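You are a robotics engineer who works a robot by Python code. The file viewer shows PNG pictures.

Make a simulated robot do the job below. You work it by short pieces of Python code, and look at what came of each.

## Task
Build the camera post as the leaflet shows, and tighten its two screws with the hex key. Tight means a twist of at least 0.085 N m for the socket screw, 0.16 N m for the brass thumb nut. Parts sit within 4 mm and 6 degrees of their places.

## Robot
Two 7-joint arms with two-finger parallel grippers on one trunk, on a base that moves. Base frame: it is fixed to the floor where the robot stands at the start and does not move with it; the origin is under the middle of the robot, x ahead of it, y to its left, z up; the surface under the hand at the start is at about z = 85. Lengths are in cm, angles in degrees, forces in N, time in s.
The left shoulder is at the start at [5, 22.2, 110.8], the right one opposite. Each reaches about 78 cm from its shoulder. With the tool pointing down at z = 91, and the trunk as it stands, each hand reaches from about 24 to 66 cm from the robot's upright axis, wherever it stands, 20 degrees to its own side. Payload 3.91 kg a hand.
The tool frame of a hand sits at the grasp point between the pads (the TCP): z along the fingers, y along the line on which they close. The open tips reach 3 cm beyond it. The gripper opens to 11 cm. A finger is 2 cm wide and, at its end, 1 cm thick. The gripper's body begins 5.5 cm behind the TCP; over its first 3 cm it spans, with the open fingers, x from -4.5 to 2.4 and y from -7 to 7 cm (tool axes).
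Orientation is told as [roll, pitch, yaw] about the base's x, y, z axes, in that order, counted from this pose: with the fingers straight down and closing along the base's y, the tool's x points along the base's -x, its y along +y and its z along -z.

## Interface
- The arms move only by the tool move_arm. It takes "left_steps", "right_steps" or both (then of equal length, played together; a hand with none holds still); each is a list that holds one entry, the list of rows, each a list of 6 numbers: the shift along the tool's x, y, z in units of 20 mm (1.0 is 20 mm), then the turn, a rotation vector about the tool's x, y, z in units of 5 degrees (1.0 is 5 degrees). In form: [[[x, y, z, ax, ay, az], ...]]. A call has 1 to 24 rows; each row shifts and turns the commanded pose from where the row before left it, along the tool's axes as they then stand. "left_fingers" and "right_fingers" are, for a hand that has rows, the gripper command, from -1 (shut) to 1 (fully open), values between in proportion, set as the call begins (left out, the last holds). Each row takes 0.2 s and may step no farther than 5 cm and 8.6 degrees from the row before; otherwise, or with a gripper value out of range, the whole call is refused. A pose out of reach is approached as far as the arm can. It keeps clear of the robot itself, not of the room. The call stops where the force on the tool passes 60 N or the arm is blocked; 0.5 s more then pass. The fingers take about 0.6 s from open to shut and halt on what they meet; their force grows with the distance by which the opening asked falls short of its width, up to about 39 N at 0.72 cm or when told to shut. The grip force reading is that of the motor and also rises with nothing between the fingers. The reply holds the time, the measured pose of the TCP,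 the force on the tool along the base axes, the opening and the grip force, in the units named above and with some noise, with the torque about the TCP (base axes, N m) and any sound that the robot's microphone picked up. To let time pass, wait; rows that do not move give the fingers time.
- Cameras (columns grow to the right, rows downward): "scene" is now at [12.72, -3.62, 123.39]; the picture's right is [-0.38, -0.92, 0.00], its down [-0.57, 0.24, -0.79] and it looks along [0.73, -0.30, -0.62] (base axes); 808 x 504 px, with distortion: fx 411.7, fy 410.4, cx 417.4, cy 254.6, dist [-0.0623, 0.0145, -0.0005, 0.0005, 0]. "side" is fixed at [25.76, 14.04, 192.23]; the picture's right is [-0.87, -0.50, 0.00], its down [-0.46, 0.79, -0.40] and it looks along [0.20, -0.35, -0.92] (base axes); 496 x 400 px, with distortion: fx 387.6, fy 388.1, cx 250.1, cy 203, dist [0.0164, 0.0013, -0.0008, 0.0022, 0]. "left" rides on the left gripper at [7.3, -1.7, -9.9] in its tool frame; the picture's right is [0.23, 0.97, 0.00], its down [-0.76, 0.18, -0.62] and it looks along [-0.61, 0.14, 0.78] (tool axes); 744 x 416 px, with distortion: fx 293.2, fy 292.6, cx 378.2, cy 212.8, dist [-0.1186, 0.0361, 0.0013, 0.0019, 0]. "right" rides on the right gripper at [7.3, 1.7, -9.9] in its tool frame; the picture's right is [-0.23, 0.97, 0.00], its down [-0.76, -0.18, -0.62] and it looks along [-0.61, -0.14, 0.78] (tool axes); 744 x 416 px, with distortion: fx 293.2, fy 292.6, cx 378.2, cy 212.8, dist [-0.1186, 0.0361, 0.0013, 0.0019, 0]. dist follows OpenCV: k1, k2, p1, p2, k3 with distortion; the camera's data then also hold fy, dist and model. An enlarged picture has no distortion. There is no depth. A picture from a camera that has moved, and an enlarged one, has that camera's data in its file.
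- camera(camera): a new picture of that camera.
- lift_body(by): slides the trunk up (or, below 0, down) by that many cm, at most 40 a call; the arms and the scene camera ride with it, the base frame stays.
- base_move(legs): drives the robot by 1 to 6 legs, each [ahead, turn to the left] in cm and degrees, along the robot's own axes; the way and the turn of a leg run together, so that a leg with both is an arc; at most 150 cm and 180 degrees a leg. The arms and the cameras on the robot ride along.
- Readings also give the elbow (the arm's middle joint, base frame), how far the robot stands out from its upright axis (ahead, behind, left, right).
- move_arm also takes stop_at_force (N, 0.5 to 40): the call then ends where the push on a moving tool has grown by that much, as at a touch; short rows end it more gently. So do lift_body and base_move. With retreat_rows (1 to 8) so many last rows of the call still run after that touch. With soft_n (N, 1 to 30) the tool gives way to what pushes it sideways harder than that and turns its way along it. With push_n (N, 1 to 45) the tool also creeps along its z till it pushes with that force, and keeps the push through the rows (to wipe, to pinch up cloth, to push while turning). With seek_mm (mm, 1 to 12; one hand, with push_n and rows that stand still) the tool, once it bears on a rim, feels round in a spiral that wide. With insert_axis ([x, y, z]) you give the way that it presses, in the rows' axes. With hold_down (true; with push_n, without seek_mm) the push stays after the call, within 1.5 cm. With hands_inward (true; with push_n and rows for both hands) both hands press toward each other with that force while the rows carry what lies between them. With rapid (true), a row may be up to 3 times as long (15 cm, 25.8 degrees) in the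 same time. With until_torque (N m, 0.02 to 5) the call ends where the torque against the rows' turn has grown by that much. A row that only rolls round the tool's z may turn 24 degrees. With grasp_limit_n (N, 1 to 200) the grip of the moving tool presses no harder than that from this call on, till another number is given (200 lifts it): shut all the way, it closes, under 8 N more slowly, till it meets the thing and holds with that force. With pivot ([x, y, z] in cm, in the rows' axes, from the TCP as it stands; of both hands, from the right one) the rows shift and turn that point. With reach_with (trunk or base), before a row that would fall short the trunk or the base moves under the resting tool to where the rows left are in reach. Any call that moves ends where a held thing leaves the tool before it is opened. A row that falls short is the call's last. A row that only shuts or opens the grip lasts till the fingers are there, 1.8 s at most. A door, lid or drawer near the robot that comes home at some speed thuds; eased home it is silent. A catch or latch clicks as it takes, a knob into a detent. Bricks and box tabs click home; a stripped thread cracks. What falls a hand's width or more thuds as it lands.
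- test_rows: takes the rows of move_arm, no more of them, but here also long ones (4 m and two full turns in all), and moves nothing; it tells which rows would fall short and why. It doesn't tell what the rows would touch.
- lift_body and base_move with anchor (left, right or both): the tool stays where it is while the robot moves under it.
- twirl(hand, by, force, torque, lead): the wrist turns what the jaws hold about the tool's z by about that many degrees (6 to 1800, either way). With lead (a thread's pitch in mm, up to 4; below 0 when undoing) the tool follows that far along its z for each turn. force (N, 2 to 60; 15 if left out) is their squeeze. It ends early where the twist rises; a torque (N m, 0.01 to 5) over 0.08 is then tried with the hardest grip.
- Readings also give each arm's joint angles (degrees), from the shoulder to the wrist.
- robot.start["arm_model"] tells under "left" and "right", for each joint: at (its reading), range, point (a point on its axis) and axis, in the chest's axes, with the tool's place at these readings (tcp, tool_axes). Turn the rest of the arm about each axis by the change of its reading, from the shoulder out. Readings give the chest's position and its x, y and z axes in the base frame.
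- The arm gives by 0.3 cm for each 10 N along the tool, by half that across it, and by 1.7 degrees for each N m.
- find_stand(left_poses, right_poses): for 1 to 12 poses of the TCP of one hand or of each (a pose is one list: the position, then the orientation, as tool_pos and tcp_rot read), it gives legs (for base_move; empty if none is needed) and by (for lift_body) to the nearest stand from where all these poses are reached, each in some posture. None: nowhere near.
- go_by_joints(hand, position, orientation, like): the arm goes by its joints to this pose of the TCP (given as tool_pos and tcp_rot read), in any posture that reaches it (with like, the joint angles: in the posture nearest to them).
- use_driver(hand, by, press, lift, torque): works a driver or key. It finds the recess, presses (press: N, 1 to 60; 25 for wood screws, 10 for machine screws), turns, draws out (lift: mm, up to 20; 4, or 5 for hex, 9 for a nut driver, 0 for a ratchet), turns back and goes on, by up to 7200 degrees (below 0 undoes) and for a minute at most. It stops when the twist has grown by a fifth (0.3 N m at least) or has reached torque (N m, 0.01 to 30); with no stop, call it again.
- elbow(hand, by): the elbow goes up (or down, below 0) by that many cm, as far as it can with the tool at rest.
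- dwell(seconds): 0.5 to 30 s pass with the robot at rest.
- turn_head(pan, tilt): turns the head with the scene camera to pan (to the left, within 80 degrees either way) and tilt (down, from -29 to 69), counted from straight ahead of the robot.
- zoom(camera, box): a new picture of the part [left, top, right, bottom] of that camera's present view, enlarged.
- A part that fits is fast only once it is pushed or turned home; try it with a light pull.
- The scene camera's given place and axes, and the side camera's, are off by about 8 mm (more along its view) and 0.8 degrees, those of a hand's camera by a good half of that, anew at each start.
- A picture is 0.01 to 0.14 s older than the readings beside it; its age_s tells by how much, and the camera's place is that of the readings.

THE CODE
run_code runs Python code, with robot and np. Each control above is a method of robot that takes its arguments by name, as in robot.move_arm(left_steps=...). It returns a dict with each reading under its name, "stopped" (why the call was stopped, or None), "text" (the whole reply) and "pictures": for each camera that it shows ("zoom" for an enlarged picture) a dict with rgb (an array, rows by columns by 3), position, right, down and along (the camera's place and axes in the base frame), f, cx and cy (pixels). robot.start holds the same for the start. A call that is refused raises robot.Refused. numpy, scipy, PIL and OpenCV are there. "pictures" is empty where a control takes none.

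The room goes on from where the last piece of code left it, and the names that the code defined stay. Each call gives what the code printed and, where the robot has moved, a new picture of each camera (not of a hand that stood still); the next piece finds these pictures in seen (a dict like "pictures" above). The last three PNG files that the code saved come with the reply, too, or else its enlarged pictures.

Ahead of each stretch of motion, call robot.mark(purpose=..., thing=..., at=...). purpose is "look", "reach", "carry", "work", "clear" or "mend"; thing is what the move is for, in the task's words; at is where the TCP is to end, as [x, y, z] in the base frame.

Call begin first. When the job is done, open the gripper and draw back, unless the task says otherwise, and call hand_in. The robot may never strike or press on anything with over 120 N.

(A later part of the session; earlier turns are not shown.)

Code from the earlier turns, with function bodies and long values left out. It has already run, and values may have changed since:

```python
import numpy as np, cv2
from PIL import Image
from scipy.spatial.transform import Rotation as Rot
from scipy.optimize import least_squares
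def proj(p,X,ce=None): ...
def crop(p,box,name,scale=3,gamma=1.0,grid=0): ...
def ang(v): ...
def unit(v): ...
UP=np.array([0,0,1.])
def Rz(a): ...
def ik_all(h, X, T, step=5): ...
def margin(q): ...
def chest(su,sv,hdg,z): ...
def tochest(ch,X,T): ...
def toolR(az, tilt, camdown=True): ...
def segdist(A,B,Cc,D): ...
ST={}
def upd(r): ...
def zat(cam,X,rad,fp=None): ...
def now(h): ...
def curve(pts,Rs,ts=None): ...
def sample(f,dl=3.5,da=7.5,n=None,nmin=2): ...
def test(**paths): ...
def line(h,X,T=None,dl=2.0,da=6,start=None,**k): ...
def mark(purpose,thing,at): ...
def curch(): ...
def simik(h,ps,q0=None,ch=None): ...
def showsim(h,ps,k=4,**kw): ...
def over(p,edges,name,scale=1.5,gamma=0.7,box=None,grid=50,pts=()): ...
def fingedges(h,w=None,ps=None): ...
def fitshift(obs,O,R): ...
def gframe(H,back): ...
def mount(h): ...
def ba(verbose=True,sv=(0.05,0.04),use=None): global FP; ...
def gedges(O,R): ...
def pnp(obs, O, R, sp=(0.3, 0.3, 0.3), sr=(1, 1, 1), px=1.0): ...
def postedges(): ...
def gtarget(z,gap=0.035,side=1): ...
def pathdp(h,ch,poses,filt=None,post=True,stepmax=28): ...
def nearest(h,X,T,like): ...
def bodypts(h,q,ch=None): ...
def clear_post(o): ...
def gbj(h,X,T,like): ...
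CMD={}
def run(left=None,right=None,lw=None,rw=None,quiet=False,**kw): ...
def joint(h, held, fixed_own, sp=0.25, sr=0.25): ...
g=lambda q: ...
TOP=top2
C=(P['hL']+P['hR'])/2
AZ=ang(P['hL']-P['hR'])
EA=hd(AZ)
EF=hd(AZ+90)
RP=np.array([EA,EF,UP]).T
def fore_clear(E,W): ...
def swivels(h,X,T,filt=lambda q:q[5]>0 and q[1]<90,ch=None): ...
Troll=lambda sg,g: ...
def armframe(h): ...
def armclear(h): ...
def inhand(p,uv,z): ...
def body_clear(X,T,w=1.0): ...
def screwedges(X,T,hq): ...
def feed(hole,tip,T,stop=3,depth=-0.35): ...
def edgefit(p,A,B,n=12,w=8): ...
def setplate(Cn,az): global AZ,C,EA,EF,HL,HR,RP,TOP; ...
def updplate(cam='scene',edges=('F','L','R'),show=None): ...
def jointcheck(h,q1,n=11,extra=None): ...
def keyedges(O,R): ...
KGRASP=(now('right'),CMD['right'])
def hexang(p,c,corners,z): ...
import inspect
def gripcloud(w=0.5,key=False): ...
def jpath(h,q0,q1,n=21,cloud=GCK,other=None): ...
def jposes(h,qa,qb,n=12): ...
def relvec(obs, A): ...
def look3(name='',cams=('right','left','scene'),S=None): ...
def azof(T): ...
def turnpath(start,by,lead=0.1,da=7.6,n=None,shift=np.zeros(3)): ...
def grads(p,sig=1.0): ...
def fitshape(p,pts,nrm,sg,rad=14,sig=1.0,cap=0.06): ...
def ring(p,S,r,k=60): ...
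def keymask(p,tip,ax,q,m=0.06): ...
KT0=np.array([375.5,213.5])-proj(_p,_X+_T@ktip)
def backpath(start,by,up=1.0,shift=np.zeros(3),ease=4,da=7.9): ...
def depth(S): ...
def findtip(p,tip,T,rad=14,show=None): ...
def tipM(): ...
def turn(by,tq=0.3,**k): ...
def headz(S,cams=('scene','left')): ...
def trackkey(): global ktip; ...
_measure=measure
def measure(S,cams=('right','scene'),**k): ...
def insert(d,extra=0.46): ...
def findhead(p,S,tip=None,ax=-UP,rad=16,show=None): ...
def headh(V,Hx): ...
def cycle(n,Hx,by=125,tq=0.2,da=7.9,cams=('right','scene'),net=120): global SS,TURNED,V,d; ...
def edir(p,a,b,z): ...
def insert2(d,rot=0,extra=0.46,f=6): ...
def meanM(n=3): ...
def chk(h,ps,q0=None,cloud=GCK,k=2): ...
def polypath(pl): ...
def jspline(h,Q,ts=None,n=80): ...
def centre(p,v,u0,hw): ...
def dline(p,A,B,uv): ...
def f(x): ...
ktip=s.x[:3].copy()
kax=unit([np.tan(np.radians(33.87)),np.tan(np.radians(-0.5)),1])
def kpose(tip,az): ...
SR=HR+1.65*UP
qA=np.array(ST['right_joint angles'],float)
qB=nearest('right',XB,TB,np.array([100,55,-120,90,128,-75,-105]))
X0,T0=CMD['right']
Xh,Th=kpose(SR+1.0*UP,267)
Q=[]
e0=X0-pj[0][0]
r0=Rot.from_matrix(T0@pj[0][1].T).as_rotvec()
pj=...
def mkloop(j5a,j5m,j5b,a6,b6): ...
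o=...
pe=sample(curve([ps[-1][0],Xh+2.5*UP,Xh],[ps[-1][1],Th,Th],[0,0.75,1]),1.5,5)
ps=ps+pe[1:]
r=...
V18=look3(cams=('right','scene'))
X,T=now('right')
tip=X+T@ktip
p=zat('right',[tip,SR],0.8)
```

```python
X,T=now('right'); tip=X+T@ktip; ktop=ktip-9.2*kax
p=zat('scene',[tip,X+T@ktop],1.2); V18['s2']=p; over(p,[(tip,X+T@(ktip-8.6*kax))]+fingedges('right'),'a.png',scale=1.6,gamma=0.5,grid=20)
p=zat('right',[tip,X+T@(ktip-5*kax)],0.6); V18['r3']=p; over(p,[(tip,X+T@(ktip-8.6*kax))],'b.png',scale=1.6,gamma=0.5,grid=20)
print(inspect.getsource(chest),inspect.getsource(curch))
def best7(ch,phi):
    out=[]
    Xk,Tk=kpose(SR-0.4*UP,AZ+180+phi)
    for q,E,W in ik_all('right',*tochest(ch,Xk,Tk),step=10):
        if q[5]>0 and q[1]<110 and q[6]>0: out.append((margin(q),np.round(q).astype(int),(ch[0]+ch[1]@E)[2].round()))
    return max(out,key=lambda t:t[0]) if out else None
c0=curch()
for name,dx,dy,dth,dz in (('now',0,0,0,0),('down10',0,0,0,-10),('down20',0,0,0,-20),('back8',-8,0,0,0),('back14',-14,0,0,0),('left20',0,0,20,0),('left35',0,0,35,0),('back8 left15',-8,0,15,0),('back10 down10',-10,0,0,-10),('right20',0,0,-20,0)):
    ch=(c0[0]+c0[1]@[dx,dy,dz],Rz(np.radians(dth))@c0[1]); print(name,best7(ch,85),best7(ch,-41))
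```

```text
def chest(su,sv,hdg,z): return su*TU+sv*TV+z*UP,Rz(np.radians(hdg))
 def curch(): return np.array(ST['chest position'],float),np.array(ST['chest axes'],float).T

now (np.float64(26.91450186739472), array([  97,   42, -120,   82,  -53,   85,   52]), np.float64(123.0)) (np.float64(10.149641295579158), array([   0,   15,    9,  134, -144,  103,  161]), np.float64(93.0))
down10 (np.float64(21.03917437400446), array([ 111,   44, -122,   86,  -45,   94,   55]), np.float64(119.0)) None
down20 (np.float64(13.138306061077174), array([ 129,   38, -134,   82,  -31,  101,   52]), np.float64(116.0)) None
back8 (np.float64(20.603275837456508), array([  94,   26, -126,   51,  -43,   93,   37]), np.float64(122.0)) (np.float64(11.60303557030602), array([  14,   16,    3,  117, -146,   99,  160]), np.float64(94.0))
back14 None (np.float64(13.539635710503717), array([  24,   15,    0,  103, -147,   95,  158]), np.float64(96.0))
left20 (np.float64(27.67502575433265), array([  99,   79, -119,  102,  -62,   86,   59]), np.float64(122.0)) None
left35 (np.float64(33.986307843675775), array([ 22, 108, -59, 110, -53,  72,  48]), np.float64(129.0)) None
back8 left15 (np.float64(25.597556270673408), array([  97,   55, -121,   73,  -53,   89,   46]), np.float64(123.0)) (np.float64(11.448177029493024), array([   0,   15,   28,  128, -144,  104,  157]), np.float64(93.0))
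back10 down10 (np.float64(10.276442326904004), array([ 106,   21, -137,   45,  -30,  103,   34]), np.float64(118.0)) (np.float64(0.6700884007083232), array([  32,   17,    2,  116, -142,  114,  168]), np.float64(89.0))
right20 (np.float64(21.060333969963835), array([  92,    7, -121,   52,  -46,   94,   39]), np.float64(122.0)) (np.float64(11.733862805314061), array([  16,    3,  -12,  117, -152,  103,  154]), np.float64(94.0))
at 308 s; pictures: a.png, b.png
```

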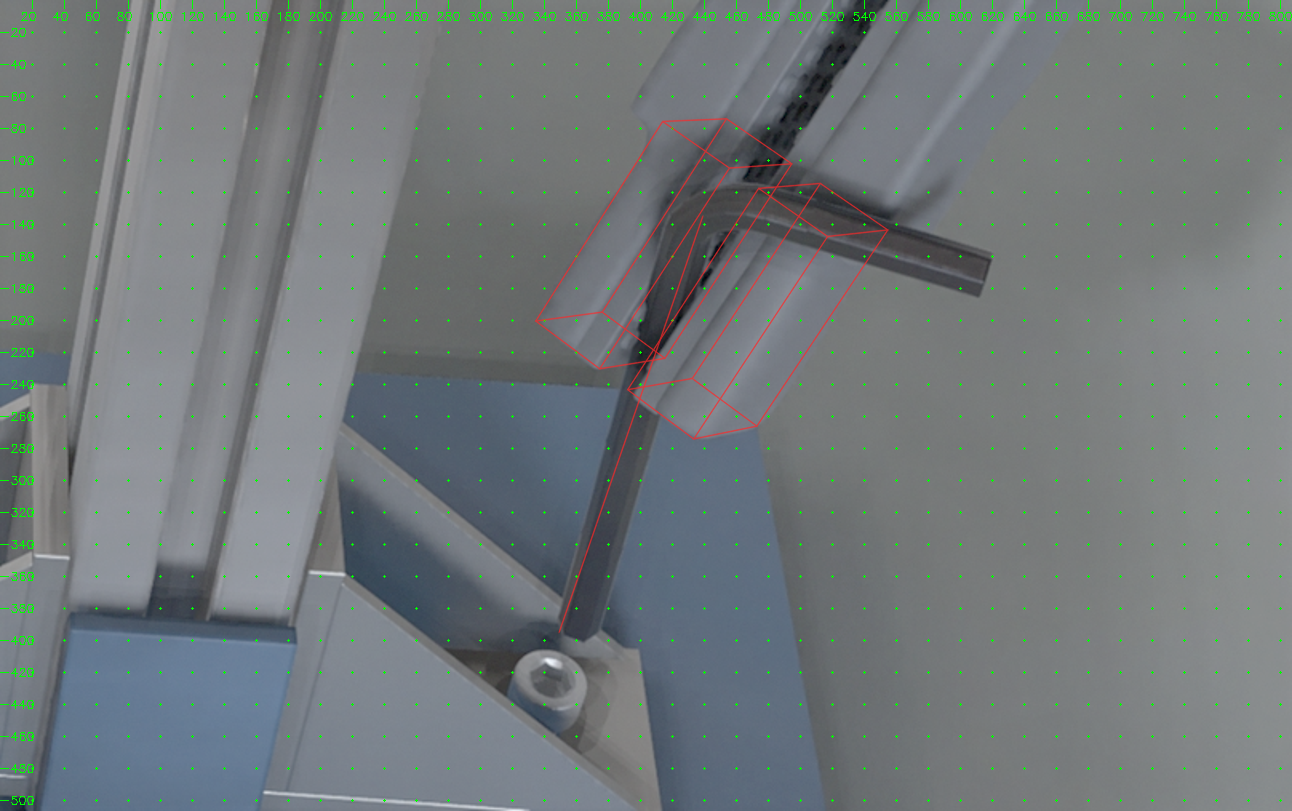

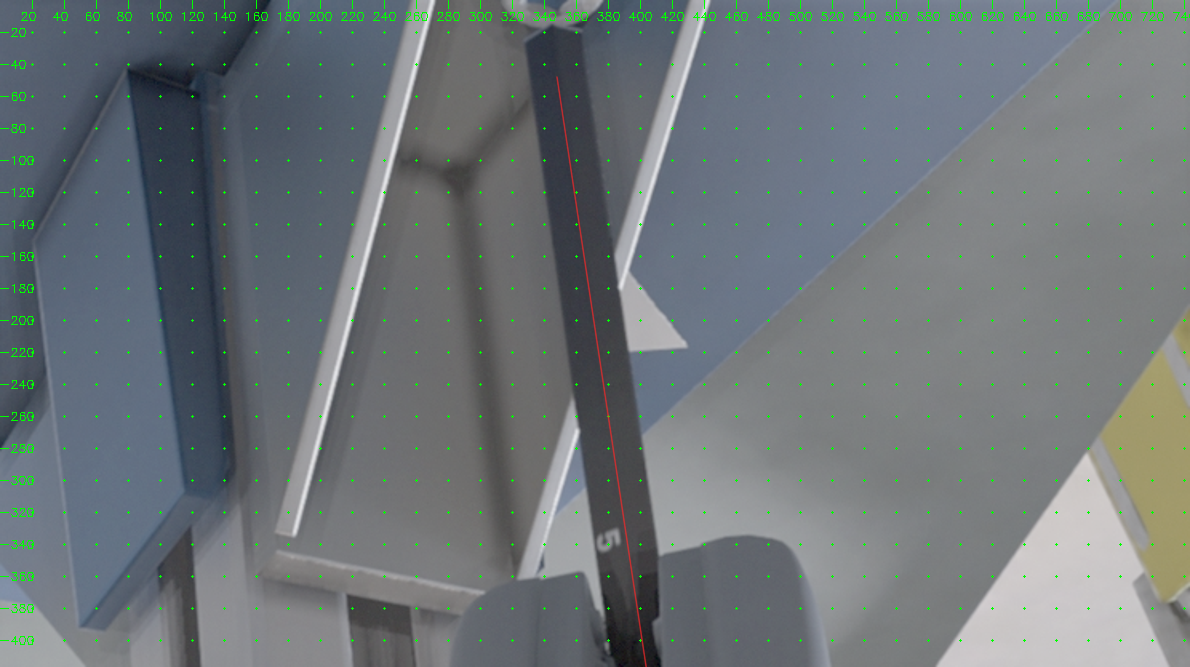

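```python
KROLL=-29
def retrack(n=3,rad=28):
    global ktip
    X,T=now('right')
    for i in range(n):
        tip=X+T@ktip; p=zat('right',[tip],0.8); ut,st=findtip(p,tip,T,rad=rad); slip=ut-proj(p,tip)-KT0-[0,2.0]
        J=np.array([(proj(p,tip+0.1*T[:,i])-proj(p,tip))/0.1 for i in(0,1)]).T; ktip=ktip+np.r_[np.linalg.solve(J,slip),0]
    best=[]
    global KROLL
    k0=KROLL
    for k in range(k0-8,k0+9,2):
        KROLL=k; best.append((findtip(p,tip,T,rad=4)[1],k))
    KROLL=max(best)[1]; print('ktip',np.round(ktip,3),'score',round(st,2),'roll',KROLL)
retrack(); upd(robot.dwell(seconds=2)); retrack(); print(ST['right_opening'])
X,T=CMD['right']; tipc=X+T@ktip
def rot(a):
    R=Rz(np.radians(a-azof(T)))@T; return tipc-R@ktip,R
for a0,a1 in ((306,181),(300,175),(310,186)):
    print(a0,a1,test(right=[(X,T)]+[rot(a) for a in np.linspace(azof(T)%360,a0,4)[1:]]+[rot(a) for a in np.linspace(a0,a1,18)[1:]]))
```

```text
ktip [ 3.43 -0.02  7.66] score 0.7 roll -23
ktip [ 3.43 -0.03  7.66] score 0.8 roll -23
0.43
306 181 every row is in reach
300 175 every row is in reach
310 186 every row is in reach
at 310 s; pictures: scene, side, 1026_zoom.png, 1028_zoom.png, 1030_zoom.png
```

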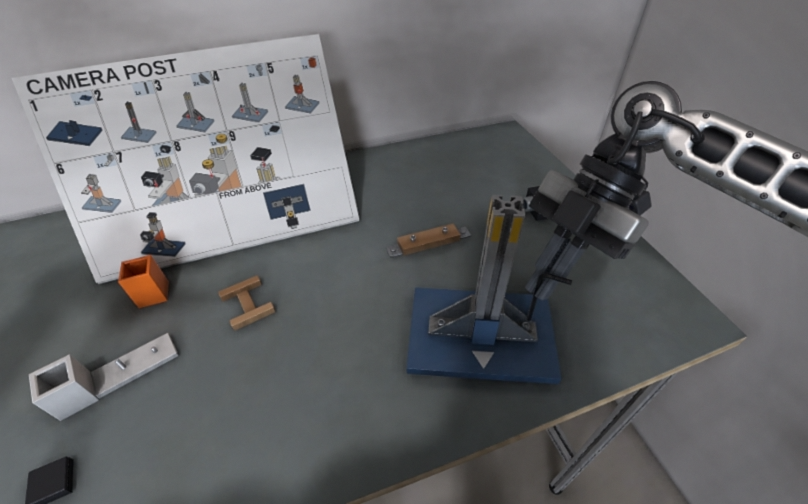

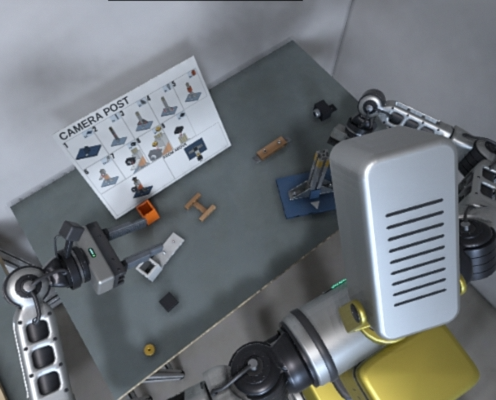

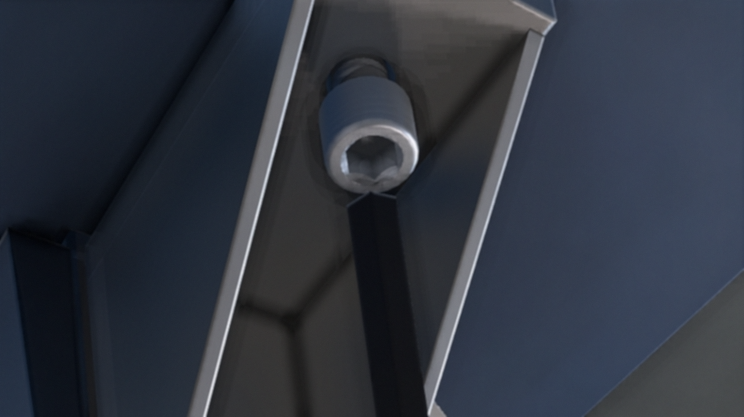

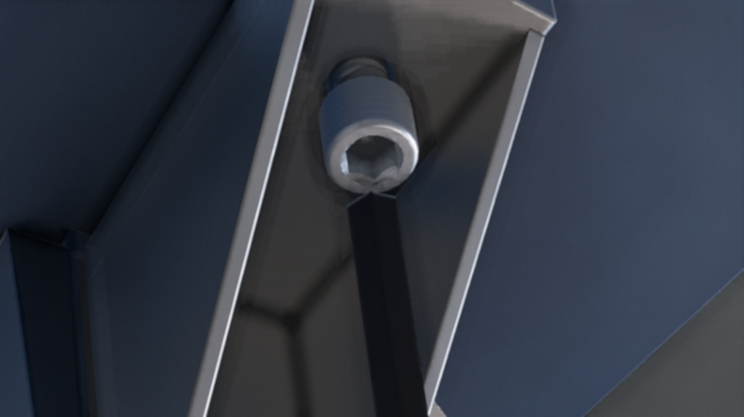

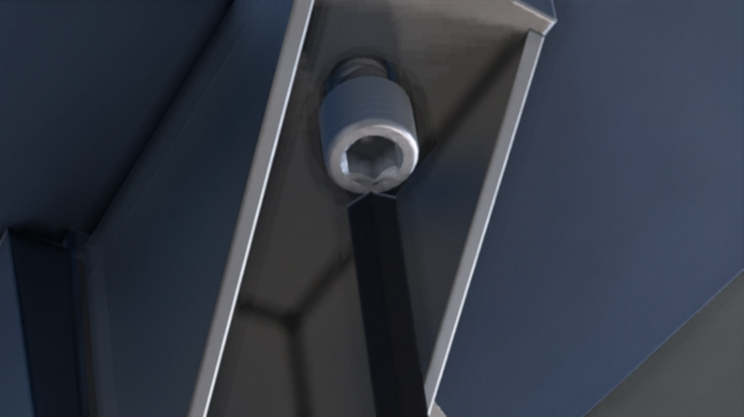

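```python
X,T=now('right'); tip=X+T@ktip
p=zat('scene',[tip,X+T@ktop],1.2); V18['s2']=p
print([(np.round(centre(p,v,u,19),1),v) for v,u in((270,396),(300,388),(330,379),(360,371),(380,365))])
u,s_=findtip(p,tip,T,rad=20); print(u,s_)
crop(p,(330,100,480,420),'a.png',3.5,0.5,10)
p=zat('right',[tip],0.8); V18['r4']=p; uh,s_=findhead(p,SR,tip,T@kax,rad=26); u,v=np.round(uh).astype(int); crop(p,(u-50,v-40,u+50,v+70),'b.png',8,0.6,10); print(uh,s_)
```

```text
[(array([392.9,  24.2]), 270), (array([384.5,  23.6]), 300), (array([373.1,  29.1]), 330), (array([368. ,  22.2]), 360), (array([358.5,  28.4]), 380)]
[356.7  390.76] 0.7077084216493431
[378.03 162.44] 0.6268299480052301
at 310 s; pictures: a.png, b.png
```

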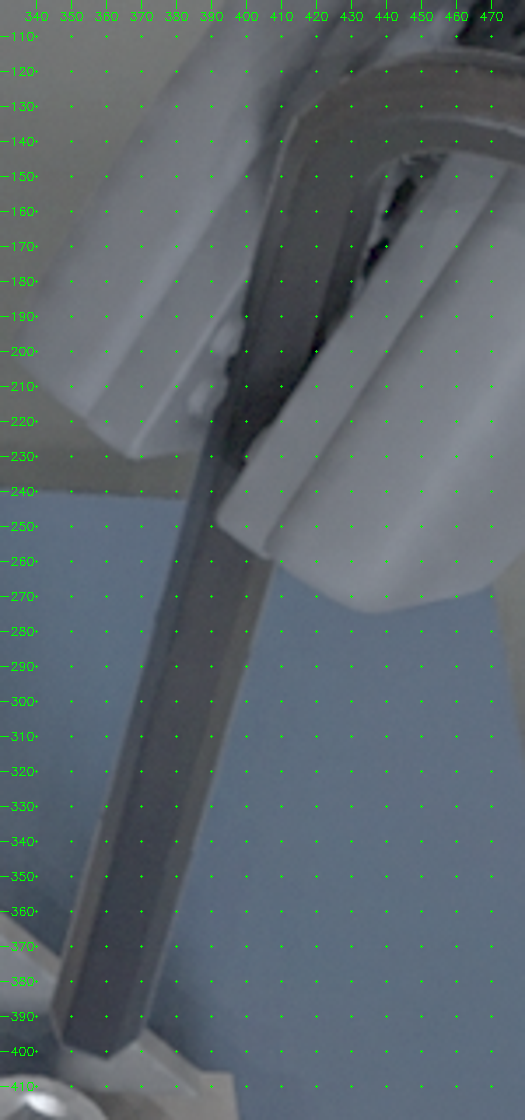

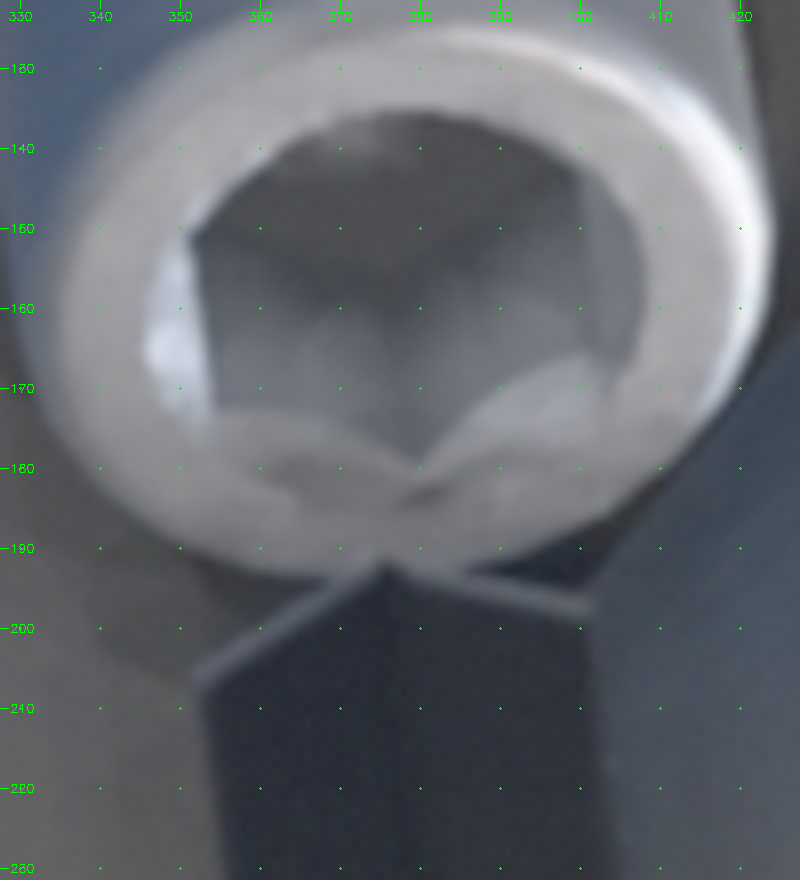

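```python
X,T=now('right')
def f(x):
    kt=x[:3]; ka=unit([np.tan(np.radians(x[3])),np.tan(np.radians(x[4])),1]); A=X+T@kt; B=X+T@(kt-8*ka); o=x[5:7]; r_=[]
    r_+=list(proj(V18['s2'],A)+o-[357,391])
    r_+=[dline(V18['s2'],A,B,np.array(uv)-o) for uv in((420,165),(393,270),(384,300),(368,355))]
    r_+=list(proj(V18['r3'],A)-proj(V18['r3'],X+T@ktip))
    r_+=[dline(V18['r3'],A,B,uv) for uv in((356,100),(370.5,200),(390.5,340))]
    return np.r_[r_,o/2.5,(kt[2]-7.52)/0.08]
s=least_squares(f,np.r_[ktip,34,0,0,0]); print(s.x,np.round(s.fun,1))
tip=X+T@ktip; p=V18['r4']; z=tip[2]-0.95
print('socket',hexang(p,(377.5,161.5),[(351.5,151),(354,174),(380,180),(402,166),(400,143)],z),[edir(p,a,b,z) for a,b in [((351.5,151),(354,174)),((354,174),(380,180)),((380,180),(402,166)),((402,166),(400,143))]])
print('key',[edir(p,a,b,tip[2]) for a,b in [((352,206),(376,191.5)),((376,191.5),(401,197))]],'model',(ang(T[:,1])-KROLL)%60)
```

```text
[ 3.47 -0.01  7.49 37.17  0.38  1.97  0.95] [ 0.8  0.1  1.  -1.3 -0.7 -0.1  0.3 -0.1  0.   0.1 -0.1  0.8  0.4 -0.4]
[ -47.4   14.2   80.2  145.7 -152.3] [12.6 14.2 20.2 25.7 27.7] [np.float64(0.32), np.float64(0.29), np.float64(0.26), np.float64(0.27), np.float64(0.32)]
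socket 20.09138767414985 [np.float64(18.2), np.float64(22.4), np.float64(20.0), np.float64(18.9)]
key [np.float64(18.6), np.float64(22.8)] model 19.87740557742802
at 310 s; pictures: none, as the robot has not moved
```

```python
ktip=s.x[:3].copy(); kax=unit([np.tan(np.radians(37.0)),np.tan(np.radians(0.2)),1]); ktip0=ktip.copy()
def kpose(tip,az):
    T=toolR(az,np.degrees(np.arctan2(kax[0],kax[2]))); T=Rot.align_vectors([-UP],[T@kax])[0].as_matrix()@T; return tip-T@ktip,T
GCK=gripcloud(0.5,True)
SS=SR.copy(); d,V=measure(SS); im=[V['img']]
X,T=CMD['right']; tipc=X+T@ktip
X1,T1=kpose(tipc+d+0.38*UP,267); print((ang(T1[:,1])-KROLL)%60)
def rot2(a): return kpose(tipc+d-0.5*UP,a)
print(test(right=[(X,T),(X1,T1)]+[rot2(a) for a in np.linspace(267,181,12)]))
mark('reach','right socket screw',X1-0.8*UP)
r=run(right=line('right',X1,T1,start=(X,T),n=3))
d,V=measure(SS); im.append(V['img']); Image.fromarray(np.hstack(im)).resize((1000,1000),Image.BICUBIC).save('m.png'); print(V['ok'])
```

```text
socket-tip [ 0.2   0.26 -0.91] res 1.0 ['slip [0.2 0.3]', 'right 0.80/0.63', 'scene 0.73/0.78']
    key creep [ 0.01 -0.    0.  ]
19.99999999999997
every row is in reach
t 311.0 stopped None
  right [31.0, -43.37, 96.49] [-0.3, -36.9, 87.2] F [-0.1, -0.1, -0.1] M [0.01, -0.02, -0.03] open 0.43 38.9 q [49.1, 57.0, -52.4, 93.9, -73.9, 91.2, 92.8]
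   ["right joints allow a turn about the tool's z of: [80.0, -260.0]"]
   actual-cmd [ 0.32 -0.08 -0.03] [-0.11  0.04 -0.03]
  socket-tip [-0.04  0.09 -0.32] res 0.5 ['slip [-0.   0.3]', 'right 0.82/0.70', 'scene 0.75/0.83']
    key creep [ 0. -0.  0.]
True
at 311 s; pictures: scene, right, side, m.png
```

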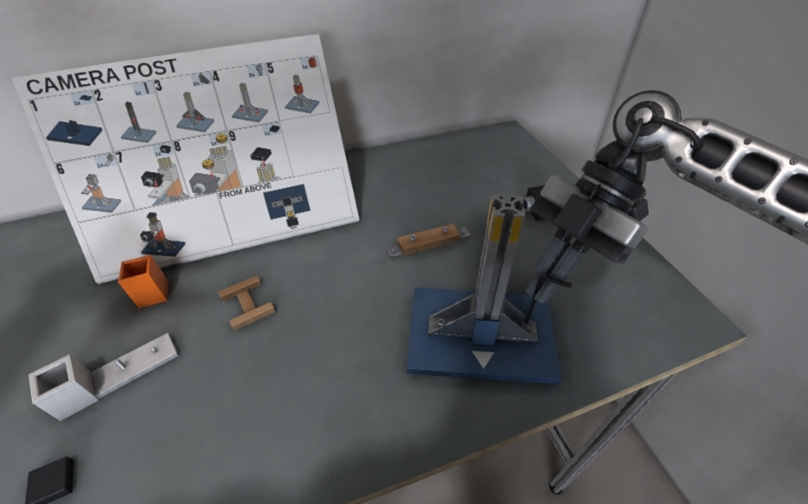

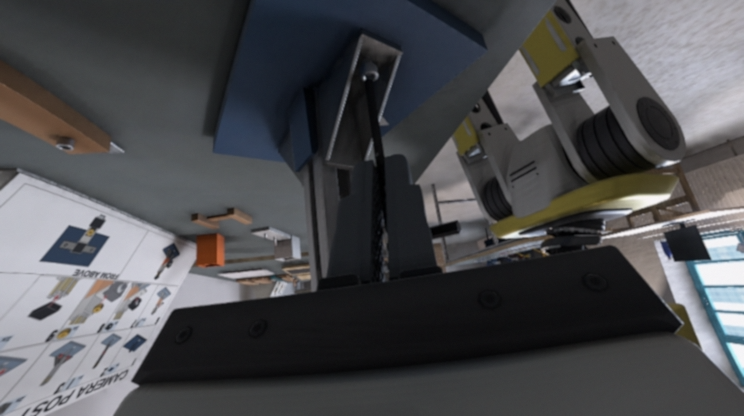

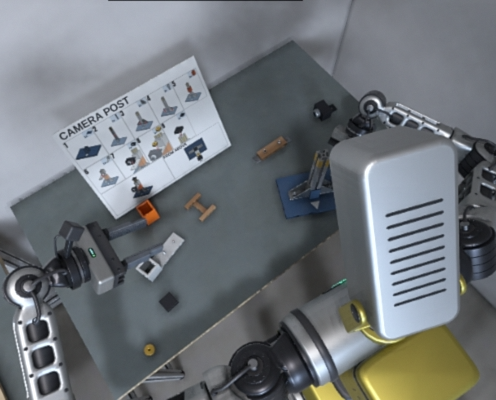

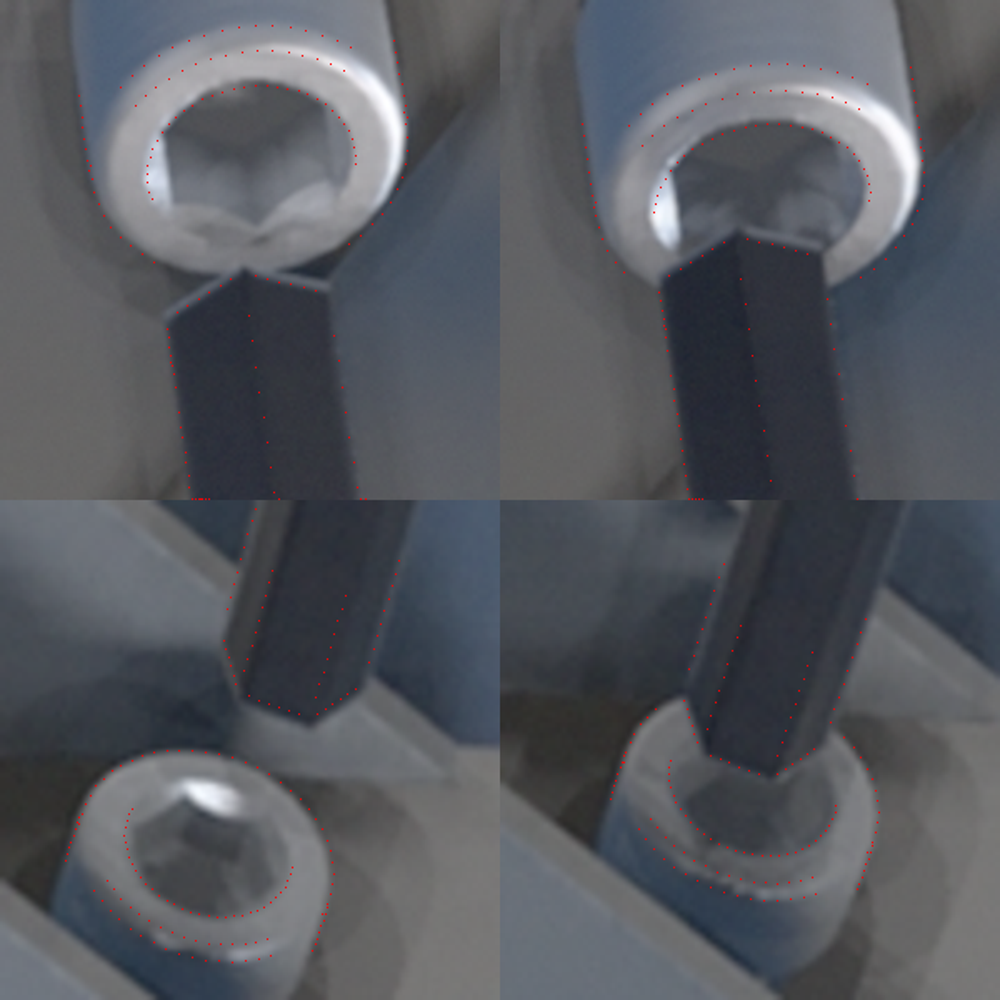

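```python
mark('work','right socket screw',CMD['right'][0]-0.8*UP)
dp,r=insert2(d,0,extra=0.48)
if dp>0.26:
    r=turn(-62,tq=0.25,da=6.5); print(ST['right_joint angles'],ST['right_elbow'])
    if not r['stopped']:
        ps=turnpath(CMD['right'],-24,da=4); print(test(right=ps)); showsim('right',ps,k=2)
```

```text
insert: depth 0.36 lat -0.01 score 0.91 F [-0.3 -0.3  2.2] M [-0.05 -0.    0.01] stop None
  turn to -155.7 F [-0.4 -2.3  2.7] M at tip [ 0.01 -0.01 -0.01] open 0.41 stop None t 314.8
[32.1, 80.0, -51.2, 125.3, -97.9, 43.6, 162.7] [-9.0, -51.6, 116.6]
every row is in reach
   0 [ 32  80 -51 125 -98  44 163] err 0.0 elbow [ -9. -51. 117.]
   2 [  29   80  -49  128 -105   43  172] err 0.2 elbow [ -9. -51. 117.]
   4 [  -4   59   -7  131 -117   65  172] err 0.8 elbow [-10. -47. 106.]
   6 [  -5   33    5  133 -131   87  168] err 0.0 elbow [ -7. -38.  97.]
   8 [  -4   18    9  135 -141   96  162] err 0.0 elbow [ -3. -32.  93.]
at 315 s; pictures: scene, right, side, 1064_zoom.png
```

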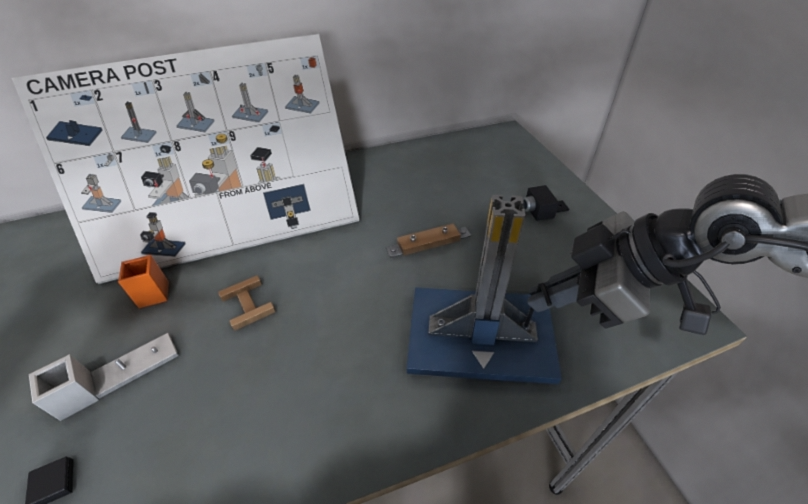

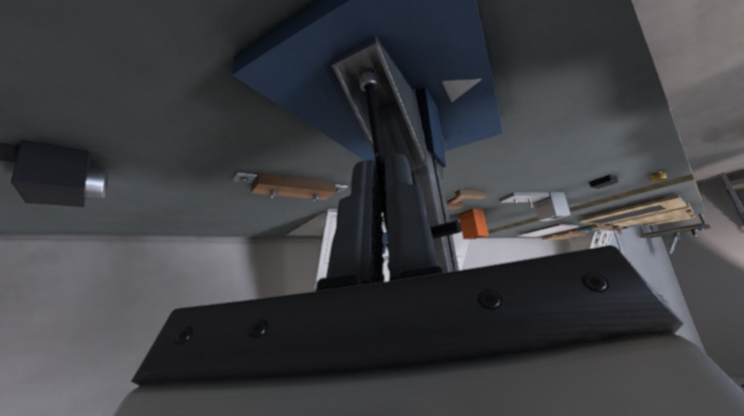

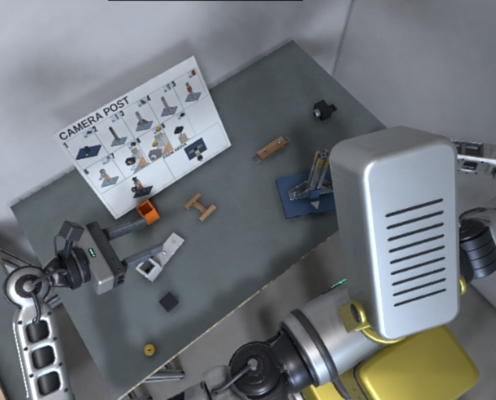

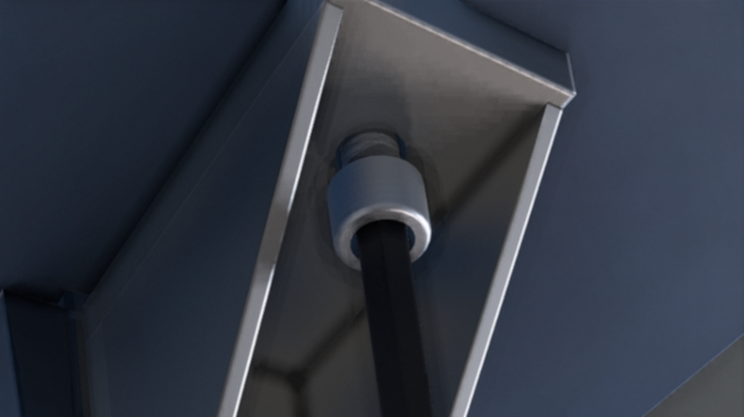

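```python
tipc=CMD['right'][0]+CMD['right'][1]@ktip
for a in (306,312,316,320,324): print(a,round(body_clear(*kpose(tipc,a)),2),end='; ')
print()
Xe,Te=kpose(tipc,204)
for q,E,W in ik_all('right',*tochest(curch(),Xe,Te),step=10):
    if q[5]>0 and q[1]<95: print(np.round(q),np.round(curch()[0]+curch()[1]@E))
qlow=nearest('right',Xe,Te,np.array([0,35,0,125,-115,85,148]))
for a0,a1 in ((316,191),):
    ps=[kpose(tipc,a) for a in np.linspace(204,a1,4)]
    for i in range(2): ps+=[kpose(tipc,a) for a in np.linspace(a1,a0,17)[1:]]+[kpose(tipc,a) for a in np.linspace(a0,a1,17)[1:]]
    showsim('right',ps,k=4,q0=qlow)
Xg,Tg=KGRASP[0]
print('rest');swivels('right',Xg+2*UP,Tg,filt=lambda q:q[1]<95)
```

```text
306 1.87; 312 1.52; 316 1.13; 320 0.74; 324 0.33; 
[   5.   11.   18.  126. -132.  111.  134.] [  2. -32.  93.]
[113. -22. 139. 126. 112.  79.  20.] [ 29. -29. 131.]
[119. -15. 146. 126. 108.  71.  17.] [ 28. -32. 134.]
[ 118.   77. -145.  126.  -94.   28.  168.] [ -6. -53. 124.]
[ 76.  82. -98. 126. -97.  37. 166.] [ -8. -52. 120.]
[  25.   79.  -43.  126. -100.   46.  164.] [ -9. -51. 116.]
[   7.   71.  -21.  126. -102.   54.  162.] [-10. -50. 112.]
[   1.   63.  -10.  126. -105.   63.  159.] [-10. -48. 108.]
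[  -1.   54.   -4.  126. -109.   72.  156.] [ -9. -45. 104.]
[  -2.   45.    1.  126. -112.   80.  153.] [ -8. -43. 101.]
[  -1.   37.    6.  126. -116.   89.  150.] [ -6. -40.  98.]
[   0.   28.   10.  126. -121.   96.  145.] [ -4. -37.  96.]
[   2.   19.   14.  126. -126.  104.  140.] [ -1. -34.  94.]
   0 [  -1   38    5  126 -115   87  150] err 0.0 elbow [ -7. -41.  98.]
   4 [  -2   29    9  128 -123   93  151] err 0.0 elbow [ -5. -37.  96.]
   8 [  10   43   -2  112 -100   94  126] err 0.0 elbow [ -4. -44. 100.]
   12 [ 32  49 -28  96 -86 100  99] err 0.0 elbow [  1. -49. 105.]
   16 [ 56  47 -58  83 -78 106  72] err 0.0 elbow [  7. -51. 110.]
   20 [ 73  45 -83  79 -70 103  57] err 0.0 elbow [ 10. -52. 115.]
   24 [ 71  57 -84  89 -63  85  80] err 0.0 elbow [  4. -53. 116.]
   28 [ 68  71 -84 104 -64  64 105] err 0.0 elbow [ -3. -53. 117.]
   32 [ 67  80 -87 120 -83  42 145] err 0.0 elbow [ -8. -52. 119.]
   36 [  30   80  -50  128 -106   43  172] err 1.0 elbow [ -9. -51. 117.]
   40 [ 35  72 -48 112 -78  61 125] err 0.0 elbow [ -6. -52. 114.]
   44 [ 45  59 -50  96 -74  87  97] err 0.0 elbow [  0. -52. 111.]
   48 [ 61  49 -66  83 -74 102  71] err 0.0 elbow [  7. -52. 112.]
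   52 [ 75  45 -87  79 -68 102  57] err 0.0 elbow [ 10. -52. 116.]
   56 [ 74  57 -87  89 -62  84  79] err 0.0 elbow [  4. -53. 117.]
   60 [ 71  71 -87 104 -63  63 105] err 0.0 elbow [ -3. -53. 118.]
   64 [ 70  80 -91 120 -83  41 145] err 0.0 elbow [ -8. -52. 119.]
   67 [  37   81  -60  131 -118   42  172] err 7.1 elbow [ -9. -51. 117.]
rest
   [  91  -21 -139   73   27  -51  -53] elbow z 120 axis to post 14.0
   [  91  -21 -139   73 -153   51  127] elbow z 120 axis to post 14.0
   [  84  -15 -129   73   22  -55  -64] elbow z 117 axis to post 10.9
   [  84  -15 -129   73 -158   55  116] elbow z 117 axis to post 10.9
   [  77  -10 -118   73   16  -58  -74] elbow z 114 axis to post 8.3
   [  68   -6 -107   73    9  -59  -85] elbow z 110 axis to post 7.3
   [ 60  -5 -96  73   2 -60 -95] elbow z 107 axis to post 8.3
   [  51   -4  -85   73   -4  -60 -105] elbow z 103 axis to post 10.4
   [  42   -6  -73   73  -11  -59 -116] elbow z 100 axis to post 12.8
   [  34  -10  -62   73  -18  -57 -126] elbow z 98 axis to post 15.3
   [ 34 -10 -62  73 162  57  54] elbow z 98 axis to post 15.3
   [  27  -14  -52   73  -24  -54 -137] elbow z 97 axis to post 17.9
   [ 27 -14 -52  73 156  54  43] elbow z 97 axis to post 17.9
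   [  20  -20  -41   73  -29  -50 -147] elbow z 96 axis to post 20.2
   [ 20 -20 -41  73 151  50  33] elbow z 96 axis to post 20.2
at 315 s; pictures: none, as the robot has not moved
```

```python
qn=np.array(ST['right_joint angles'],float); Xc,Tc=CMD['right']; tipc=Xc+Tc@ktip
for up,oa,of,az in ((10,4,0,210),(14,4,-3,215),(16,3,-4,215),(12,6,-6,220),(18,2,-2,210)):
    XA,TA=kpose(tipc+up*UP-oa*EA+of*EF,az)
    ps=sample(curve([Xc,Xc+6*UP,XA],[Tc,TA]),2.5,6); o=simik('right',ps); qA=o[-1][0]
    for upb,azb in ((up,az+15),(8,250)):
        XB,TB=kpose(tipc+upb*UP-oa*EA+of*EF,azb); qB=nearest('right',XB,TB,qA*[1,1,1,1,1,-1,1]+[0,0,0,0,180,0,-180])
        j=jpath('right',qA,qB,n=21,cloud=GCK); P3=j[:,4:]; dev=max(segdist(p_,p_+1e-3,P3[0],P3[-1]) for p_ in P3)
        print((up,oa,of,az),np.round(qA).astype(int),'err %.1f'%o[-1][1],'->',(upb,azb),np.round(qB).astype(int),'post %.1f fore %.1f zmin %.1f dev %.1f'%(*j[:,1:4].min(0),dev))
```

```text
(10, 4, 0, 210) [ 40  92 -42 125 -71  55 147] err 0.0 -> (10, 225) [ 45  86 -45 118 115 -67 -51] post 0.5 fore 24.9 zmin 97.5 dev 19.0
(10, 4, 0, 210) [ 40  92 -42 125 -71  55 147] err 0.0 -> (8, 250) [ 50  73 -47 104 116 -86 -73] post 1.2 fore 23.2 zmin 94.4 dev 22.0
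(14, 4, -3, 215) [ 47  83 -38 116 -69  71 143] err 0.0 -> (14, 230) [ 51  76 -38 107 115 -83 -52] post 2.6 fore 27.3 zmin 101.6 dev 23.4
(14, 4, -3, 215) [ 47  83 -38 116 -69  71 143] err 0.0 -> (8, 250) [ 51  67 -44  96 112 -91 -75] post 3.3 fore 23.9 zmin 95.0 dev 23.3
(16, 3, -4, 215) [ 52  78 -37 113 -71  76 147] err 0.0 -> (16, 230) [ 57  72 -40 105 114 -86 -49] post 3.4 fore 27.9 zmin 103.8 dev 24.6
(16, 3, -4, 215) [ 52  78 -37 113 -71  76 147] err 0.0 -> (8, 250) [ 51  63 -42  94 110 -93 -74] post 3.5 fore 23.5 zmin 95.2 dev 23.5
(12, 6, -6, 220) [ 47  78 -39 105 -68  76 130] err 0.0 -> (12, 235) [ 51  70 -39  96 113 -89 -63] post 7.1 fore 28.1 zmin 99.2 dev 24.9
(12, 6, -6, 220) [ 47  78 -39 105 -68  76 130] err 0.0 -> (8, 250) [ 52  63 -42  87 110 -97 -80] post 7.2 fore 26.6 zmin 94.6 dev 25.2
(18, 2, -2, 210) [ 55  80 -37 120 -71  75 157] err 0.0 -> (18, 225) [ 59  75 -40 112 114 -83 -39] post 2.0 fore 28.5 zmin 105.8 dev 24.0
(18, 2, -2, 210) [ 55  80 -37 120 -71  75 157] err 0.0 -> (8, 250) [ 49  65 -43 100 111 -90 -71] post 1.7 fore 22.0 zmin 95.4 dev 22.2
at 315 s; pictures: none, as the robot has not moved
```

```python
t0=ST['time']
r=turn(-11,tq=0.25,n=4); print(ST['right_joint angles'],ST['right_elbow'],ST['time']-t0); print([l for l in r['text'].split('\n') if 'short' in l or 'reach' in l])
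print(depth(None)[:3]); updplate()
```

```text
turn to -166.5 F [ 2.3 -2.4  1.9] M at tip [-0.02 -0.03  0.03] open 0.42 stop None t 316.0
[-3.8, 58.5, -6.6, 130.2, -116.5, 64.6, 172.0] [-10.12, -46.47, 105.55] 1.1999999999999886
[]
(np.float64(0.20648419955534372), np.float64(0.07891082234959251), np.float64(0.8949634422208514))
plate shift [-0.01  0.   -0.14] tri res [ 0.26 -0.27 -0.03 -0.14 -0.28  0.04] edge med 0.7240073352081411
at 316 s; pictures: scene, right, side, 1076_zoom.png, 1078_zoom.png, 1080_zoom.png
```

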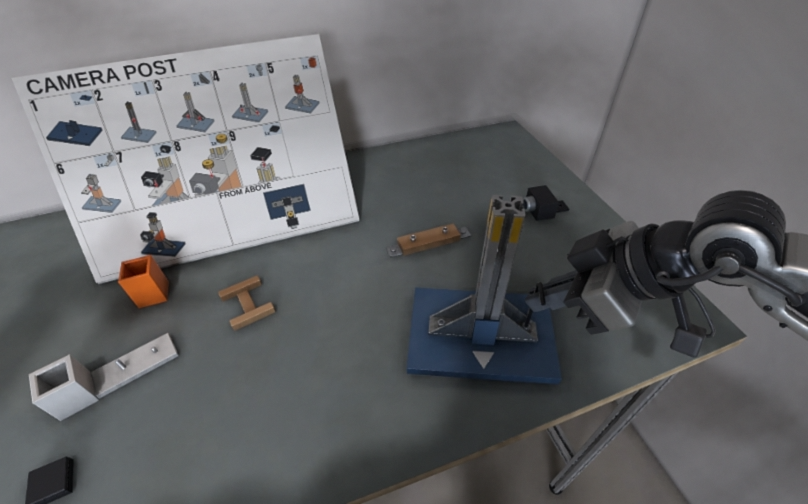

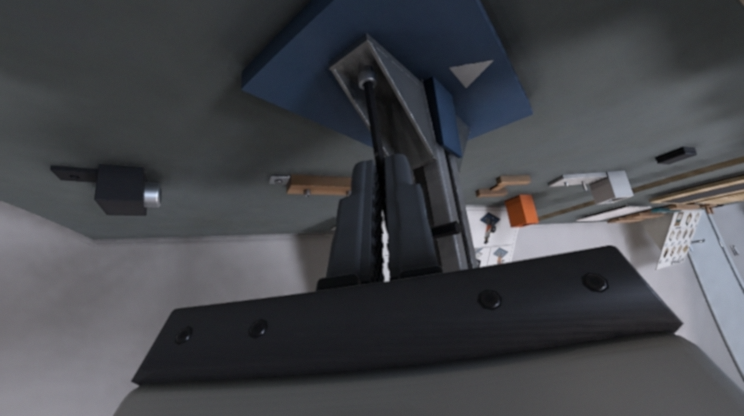

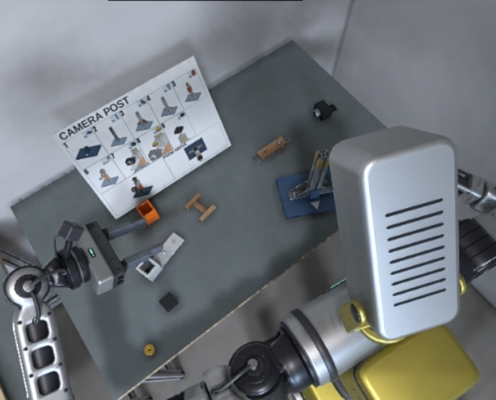

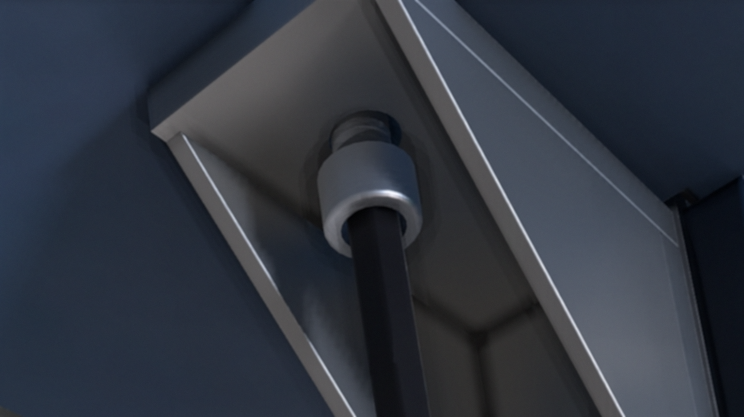

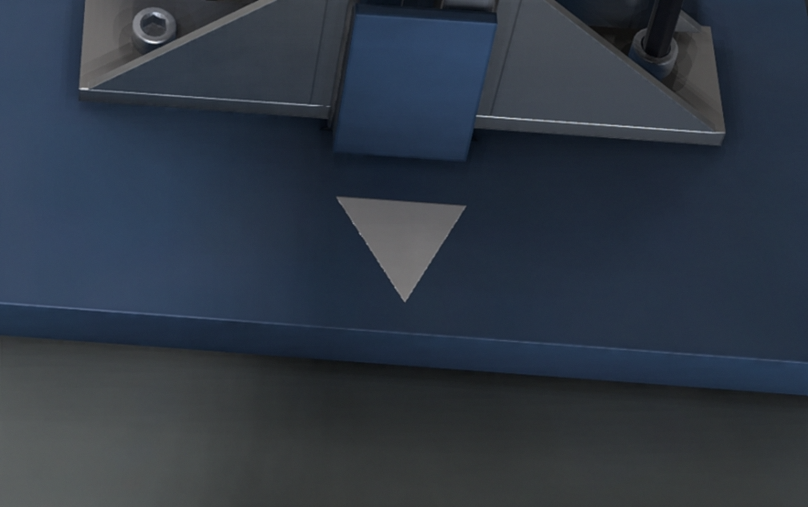

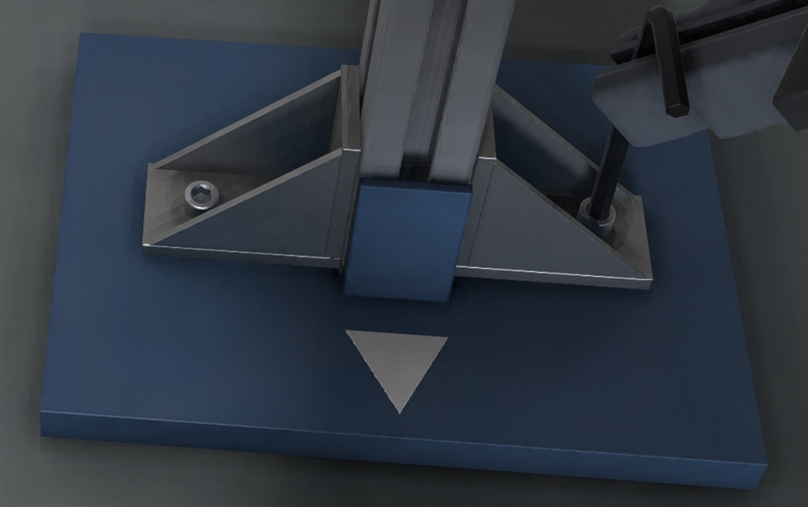

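```python
GRIP=np.array([-0.45,0,2.3])
def trackkey(rad=22,n=2):
    global ktip,kax
    X,T=now('right')
    for i in range(n):
        tip=X+T@ktip; p=zat('right',[tip],0.8); ut,st=findtip(p,tip,T,rad=rad if i==0 else 4); slip=ut-proj(p,tip)-KT0-[0,2.0]
        if st<0.55: print('   weak tip',st); return
        e1=unit(np.cross([0,1,0],kax)); e2=np.cross(kax,e1)
        J=np.array([(proj(p,tip+0.1*T@e)-proj(p,tip))/0.1 for e in(e1,e2)]).T; e=np.linalg.solve(J,slip)
        new=ktip+e[0]*e1+e[1]*e2; R=Rot.align_vectors([unit(new-GRIP)],[unit(ktip-GRIP)])[0].as_matrix(); ktip=GRIP+R@(ktip-GRIP); kax=R@kax
def measure(S,cams=('right','scene'),**k):
    trackkey(); d,V=_measure(S,cams,**k); print('    key tip',np.round(ktip,2),'tilt %.1f %.1f'%tuple(np.degrees(np.arctan(kax[:2]/kax[2])))); return d,V
def upright(T):
    return Rot.align_vectors([-UP],[T@kax])[0].as_matrix()@T
def insert2(d,rot=0,extra=0.46,f=6):
    X,T=CMD['right']; tip=X+T@ktip; R=Rz(np.radians(rot))@upright(T); dh=d.copy(); dh[2]=0; tot=-d[2]+extra; a=max(0.05,-d[2]-0.25); n=4
    ps=[(X,T)]+[(tip+dh-UP*(a+(tot-a)*i/n)-R@ktip,R) for i in range(n+1)]
    r=run(right=ps,stop_at_force=f,quiet=True)
    dp,lat,s,p=depth(None); print('  insert: depth %.2f lat %.2f score %.2f F'%(dp,lat,s),np.round(np.array(ST['right_wrist_force'])@RP,1),'stop',r['stopped'])
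    return dp,r
TURNED=68
ps=backpath(CMD['right'],124,up=0.95); print(azof(ps[-1][1])%360,body_clear(*ps[-1])); print(test(right=ps))
r=run(right=ps); armclear('right')
SS=HR+1.63*UP
d,V=measure(SS); Image.fromarray(V['img']).resize((500,1000),Image.BICUBIC).save('m.png'); print(V['ok'],headh(V,HR)); updplate()
X,T=now('right'); p=zat('side',[X+T@[0,0,-8],TOP,C+10*UP],5); over(p,[],'a.png',scale=2,gamma=0.6,grid=0)
```

```text
317.78803590614535 0.9384570452832977
every row is in reach
t 320.3 stopped None
  right [32.21, -42.79, 96.64] [-0.5, -37.2, 138.1] F [0.4, 0.5, -1.1] M [-0.01, 0.0, 0.0] open 0.42 39.0 q [66.4, 40.2, -70.8, 78.3, -79.3, 114.0, 52.5]
   ["right joints allow a turn about the tool's z of: [120.0, -220.0]"]
   actual-cmd [ 0.11 -0.09 -0.01] [ 0.12 -0.11 -0.16]
  elbow [ 11.71 -50.73 112.77] forearm axis to post 11.4
  socket-tip [-0.05  0.22 -0.52] res 0.9 ['slip [-0.   0.3]', 'right 0.63/0.53', 'scene 0.87/0.77']
    key tip [ 3.66 -0.03  7.34] tilt 39.1 0.0
False 1.6101913087977096
plate shift [-0.01  0.   -0.02] tri res [ 0.16 -0.31  0.   -0.21 -0.02  0.06] edge med 0.38624138331062774
at 320 s; pictures: scene, right, side, m.png, a.png
```

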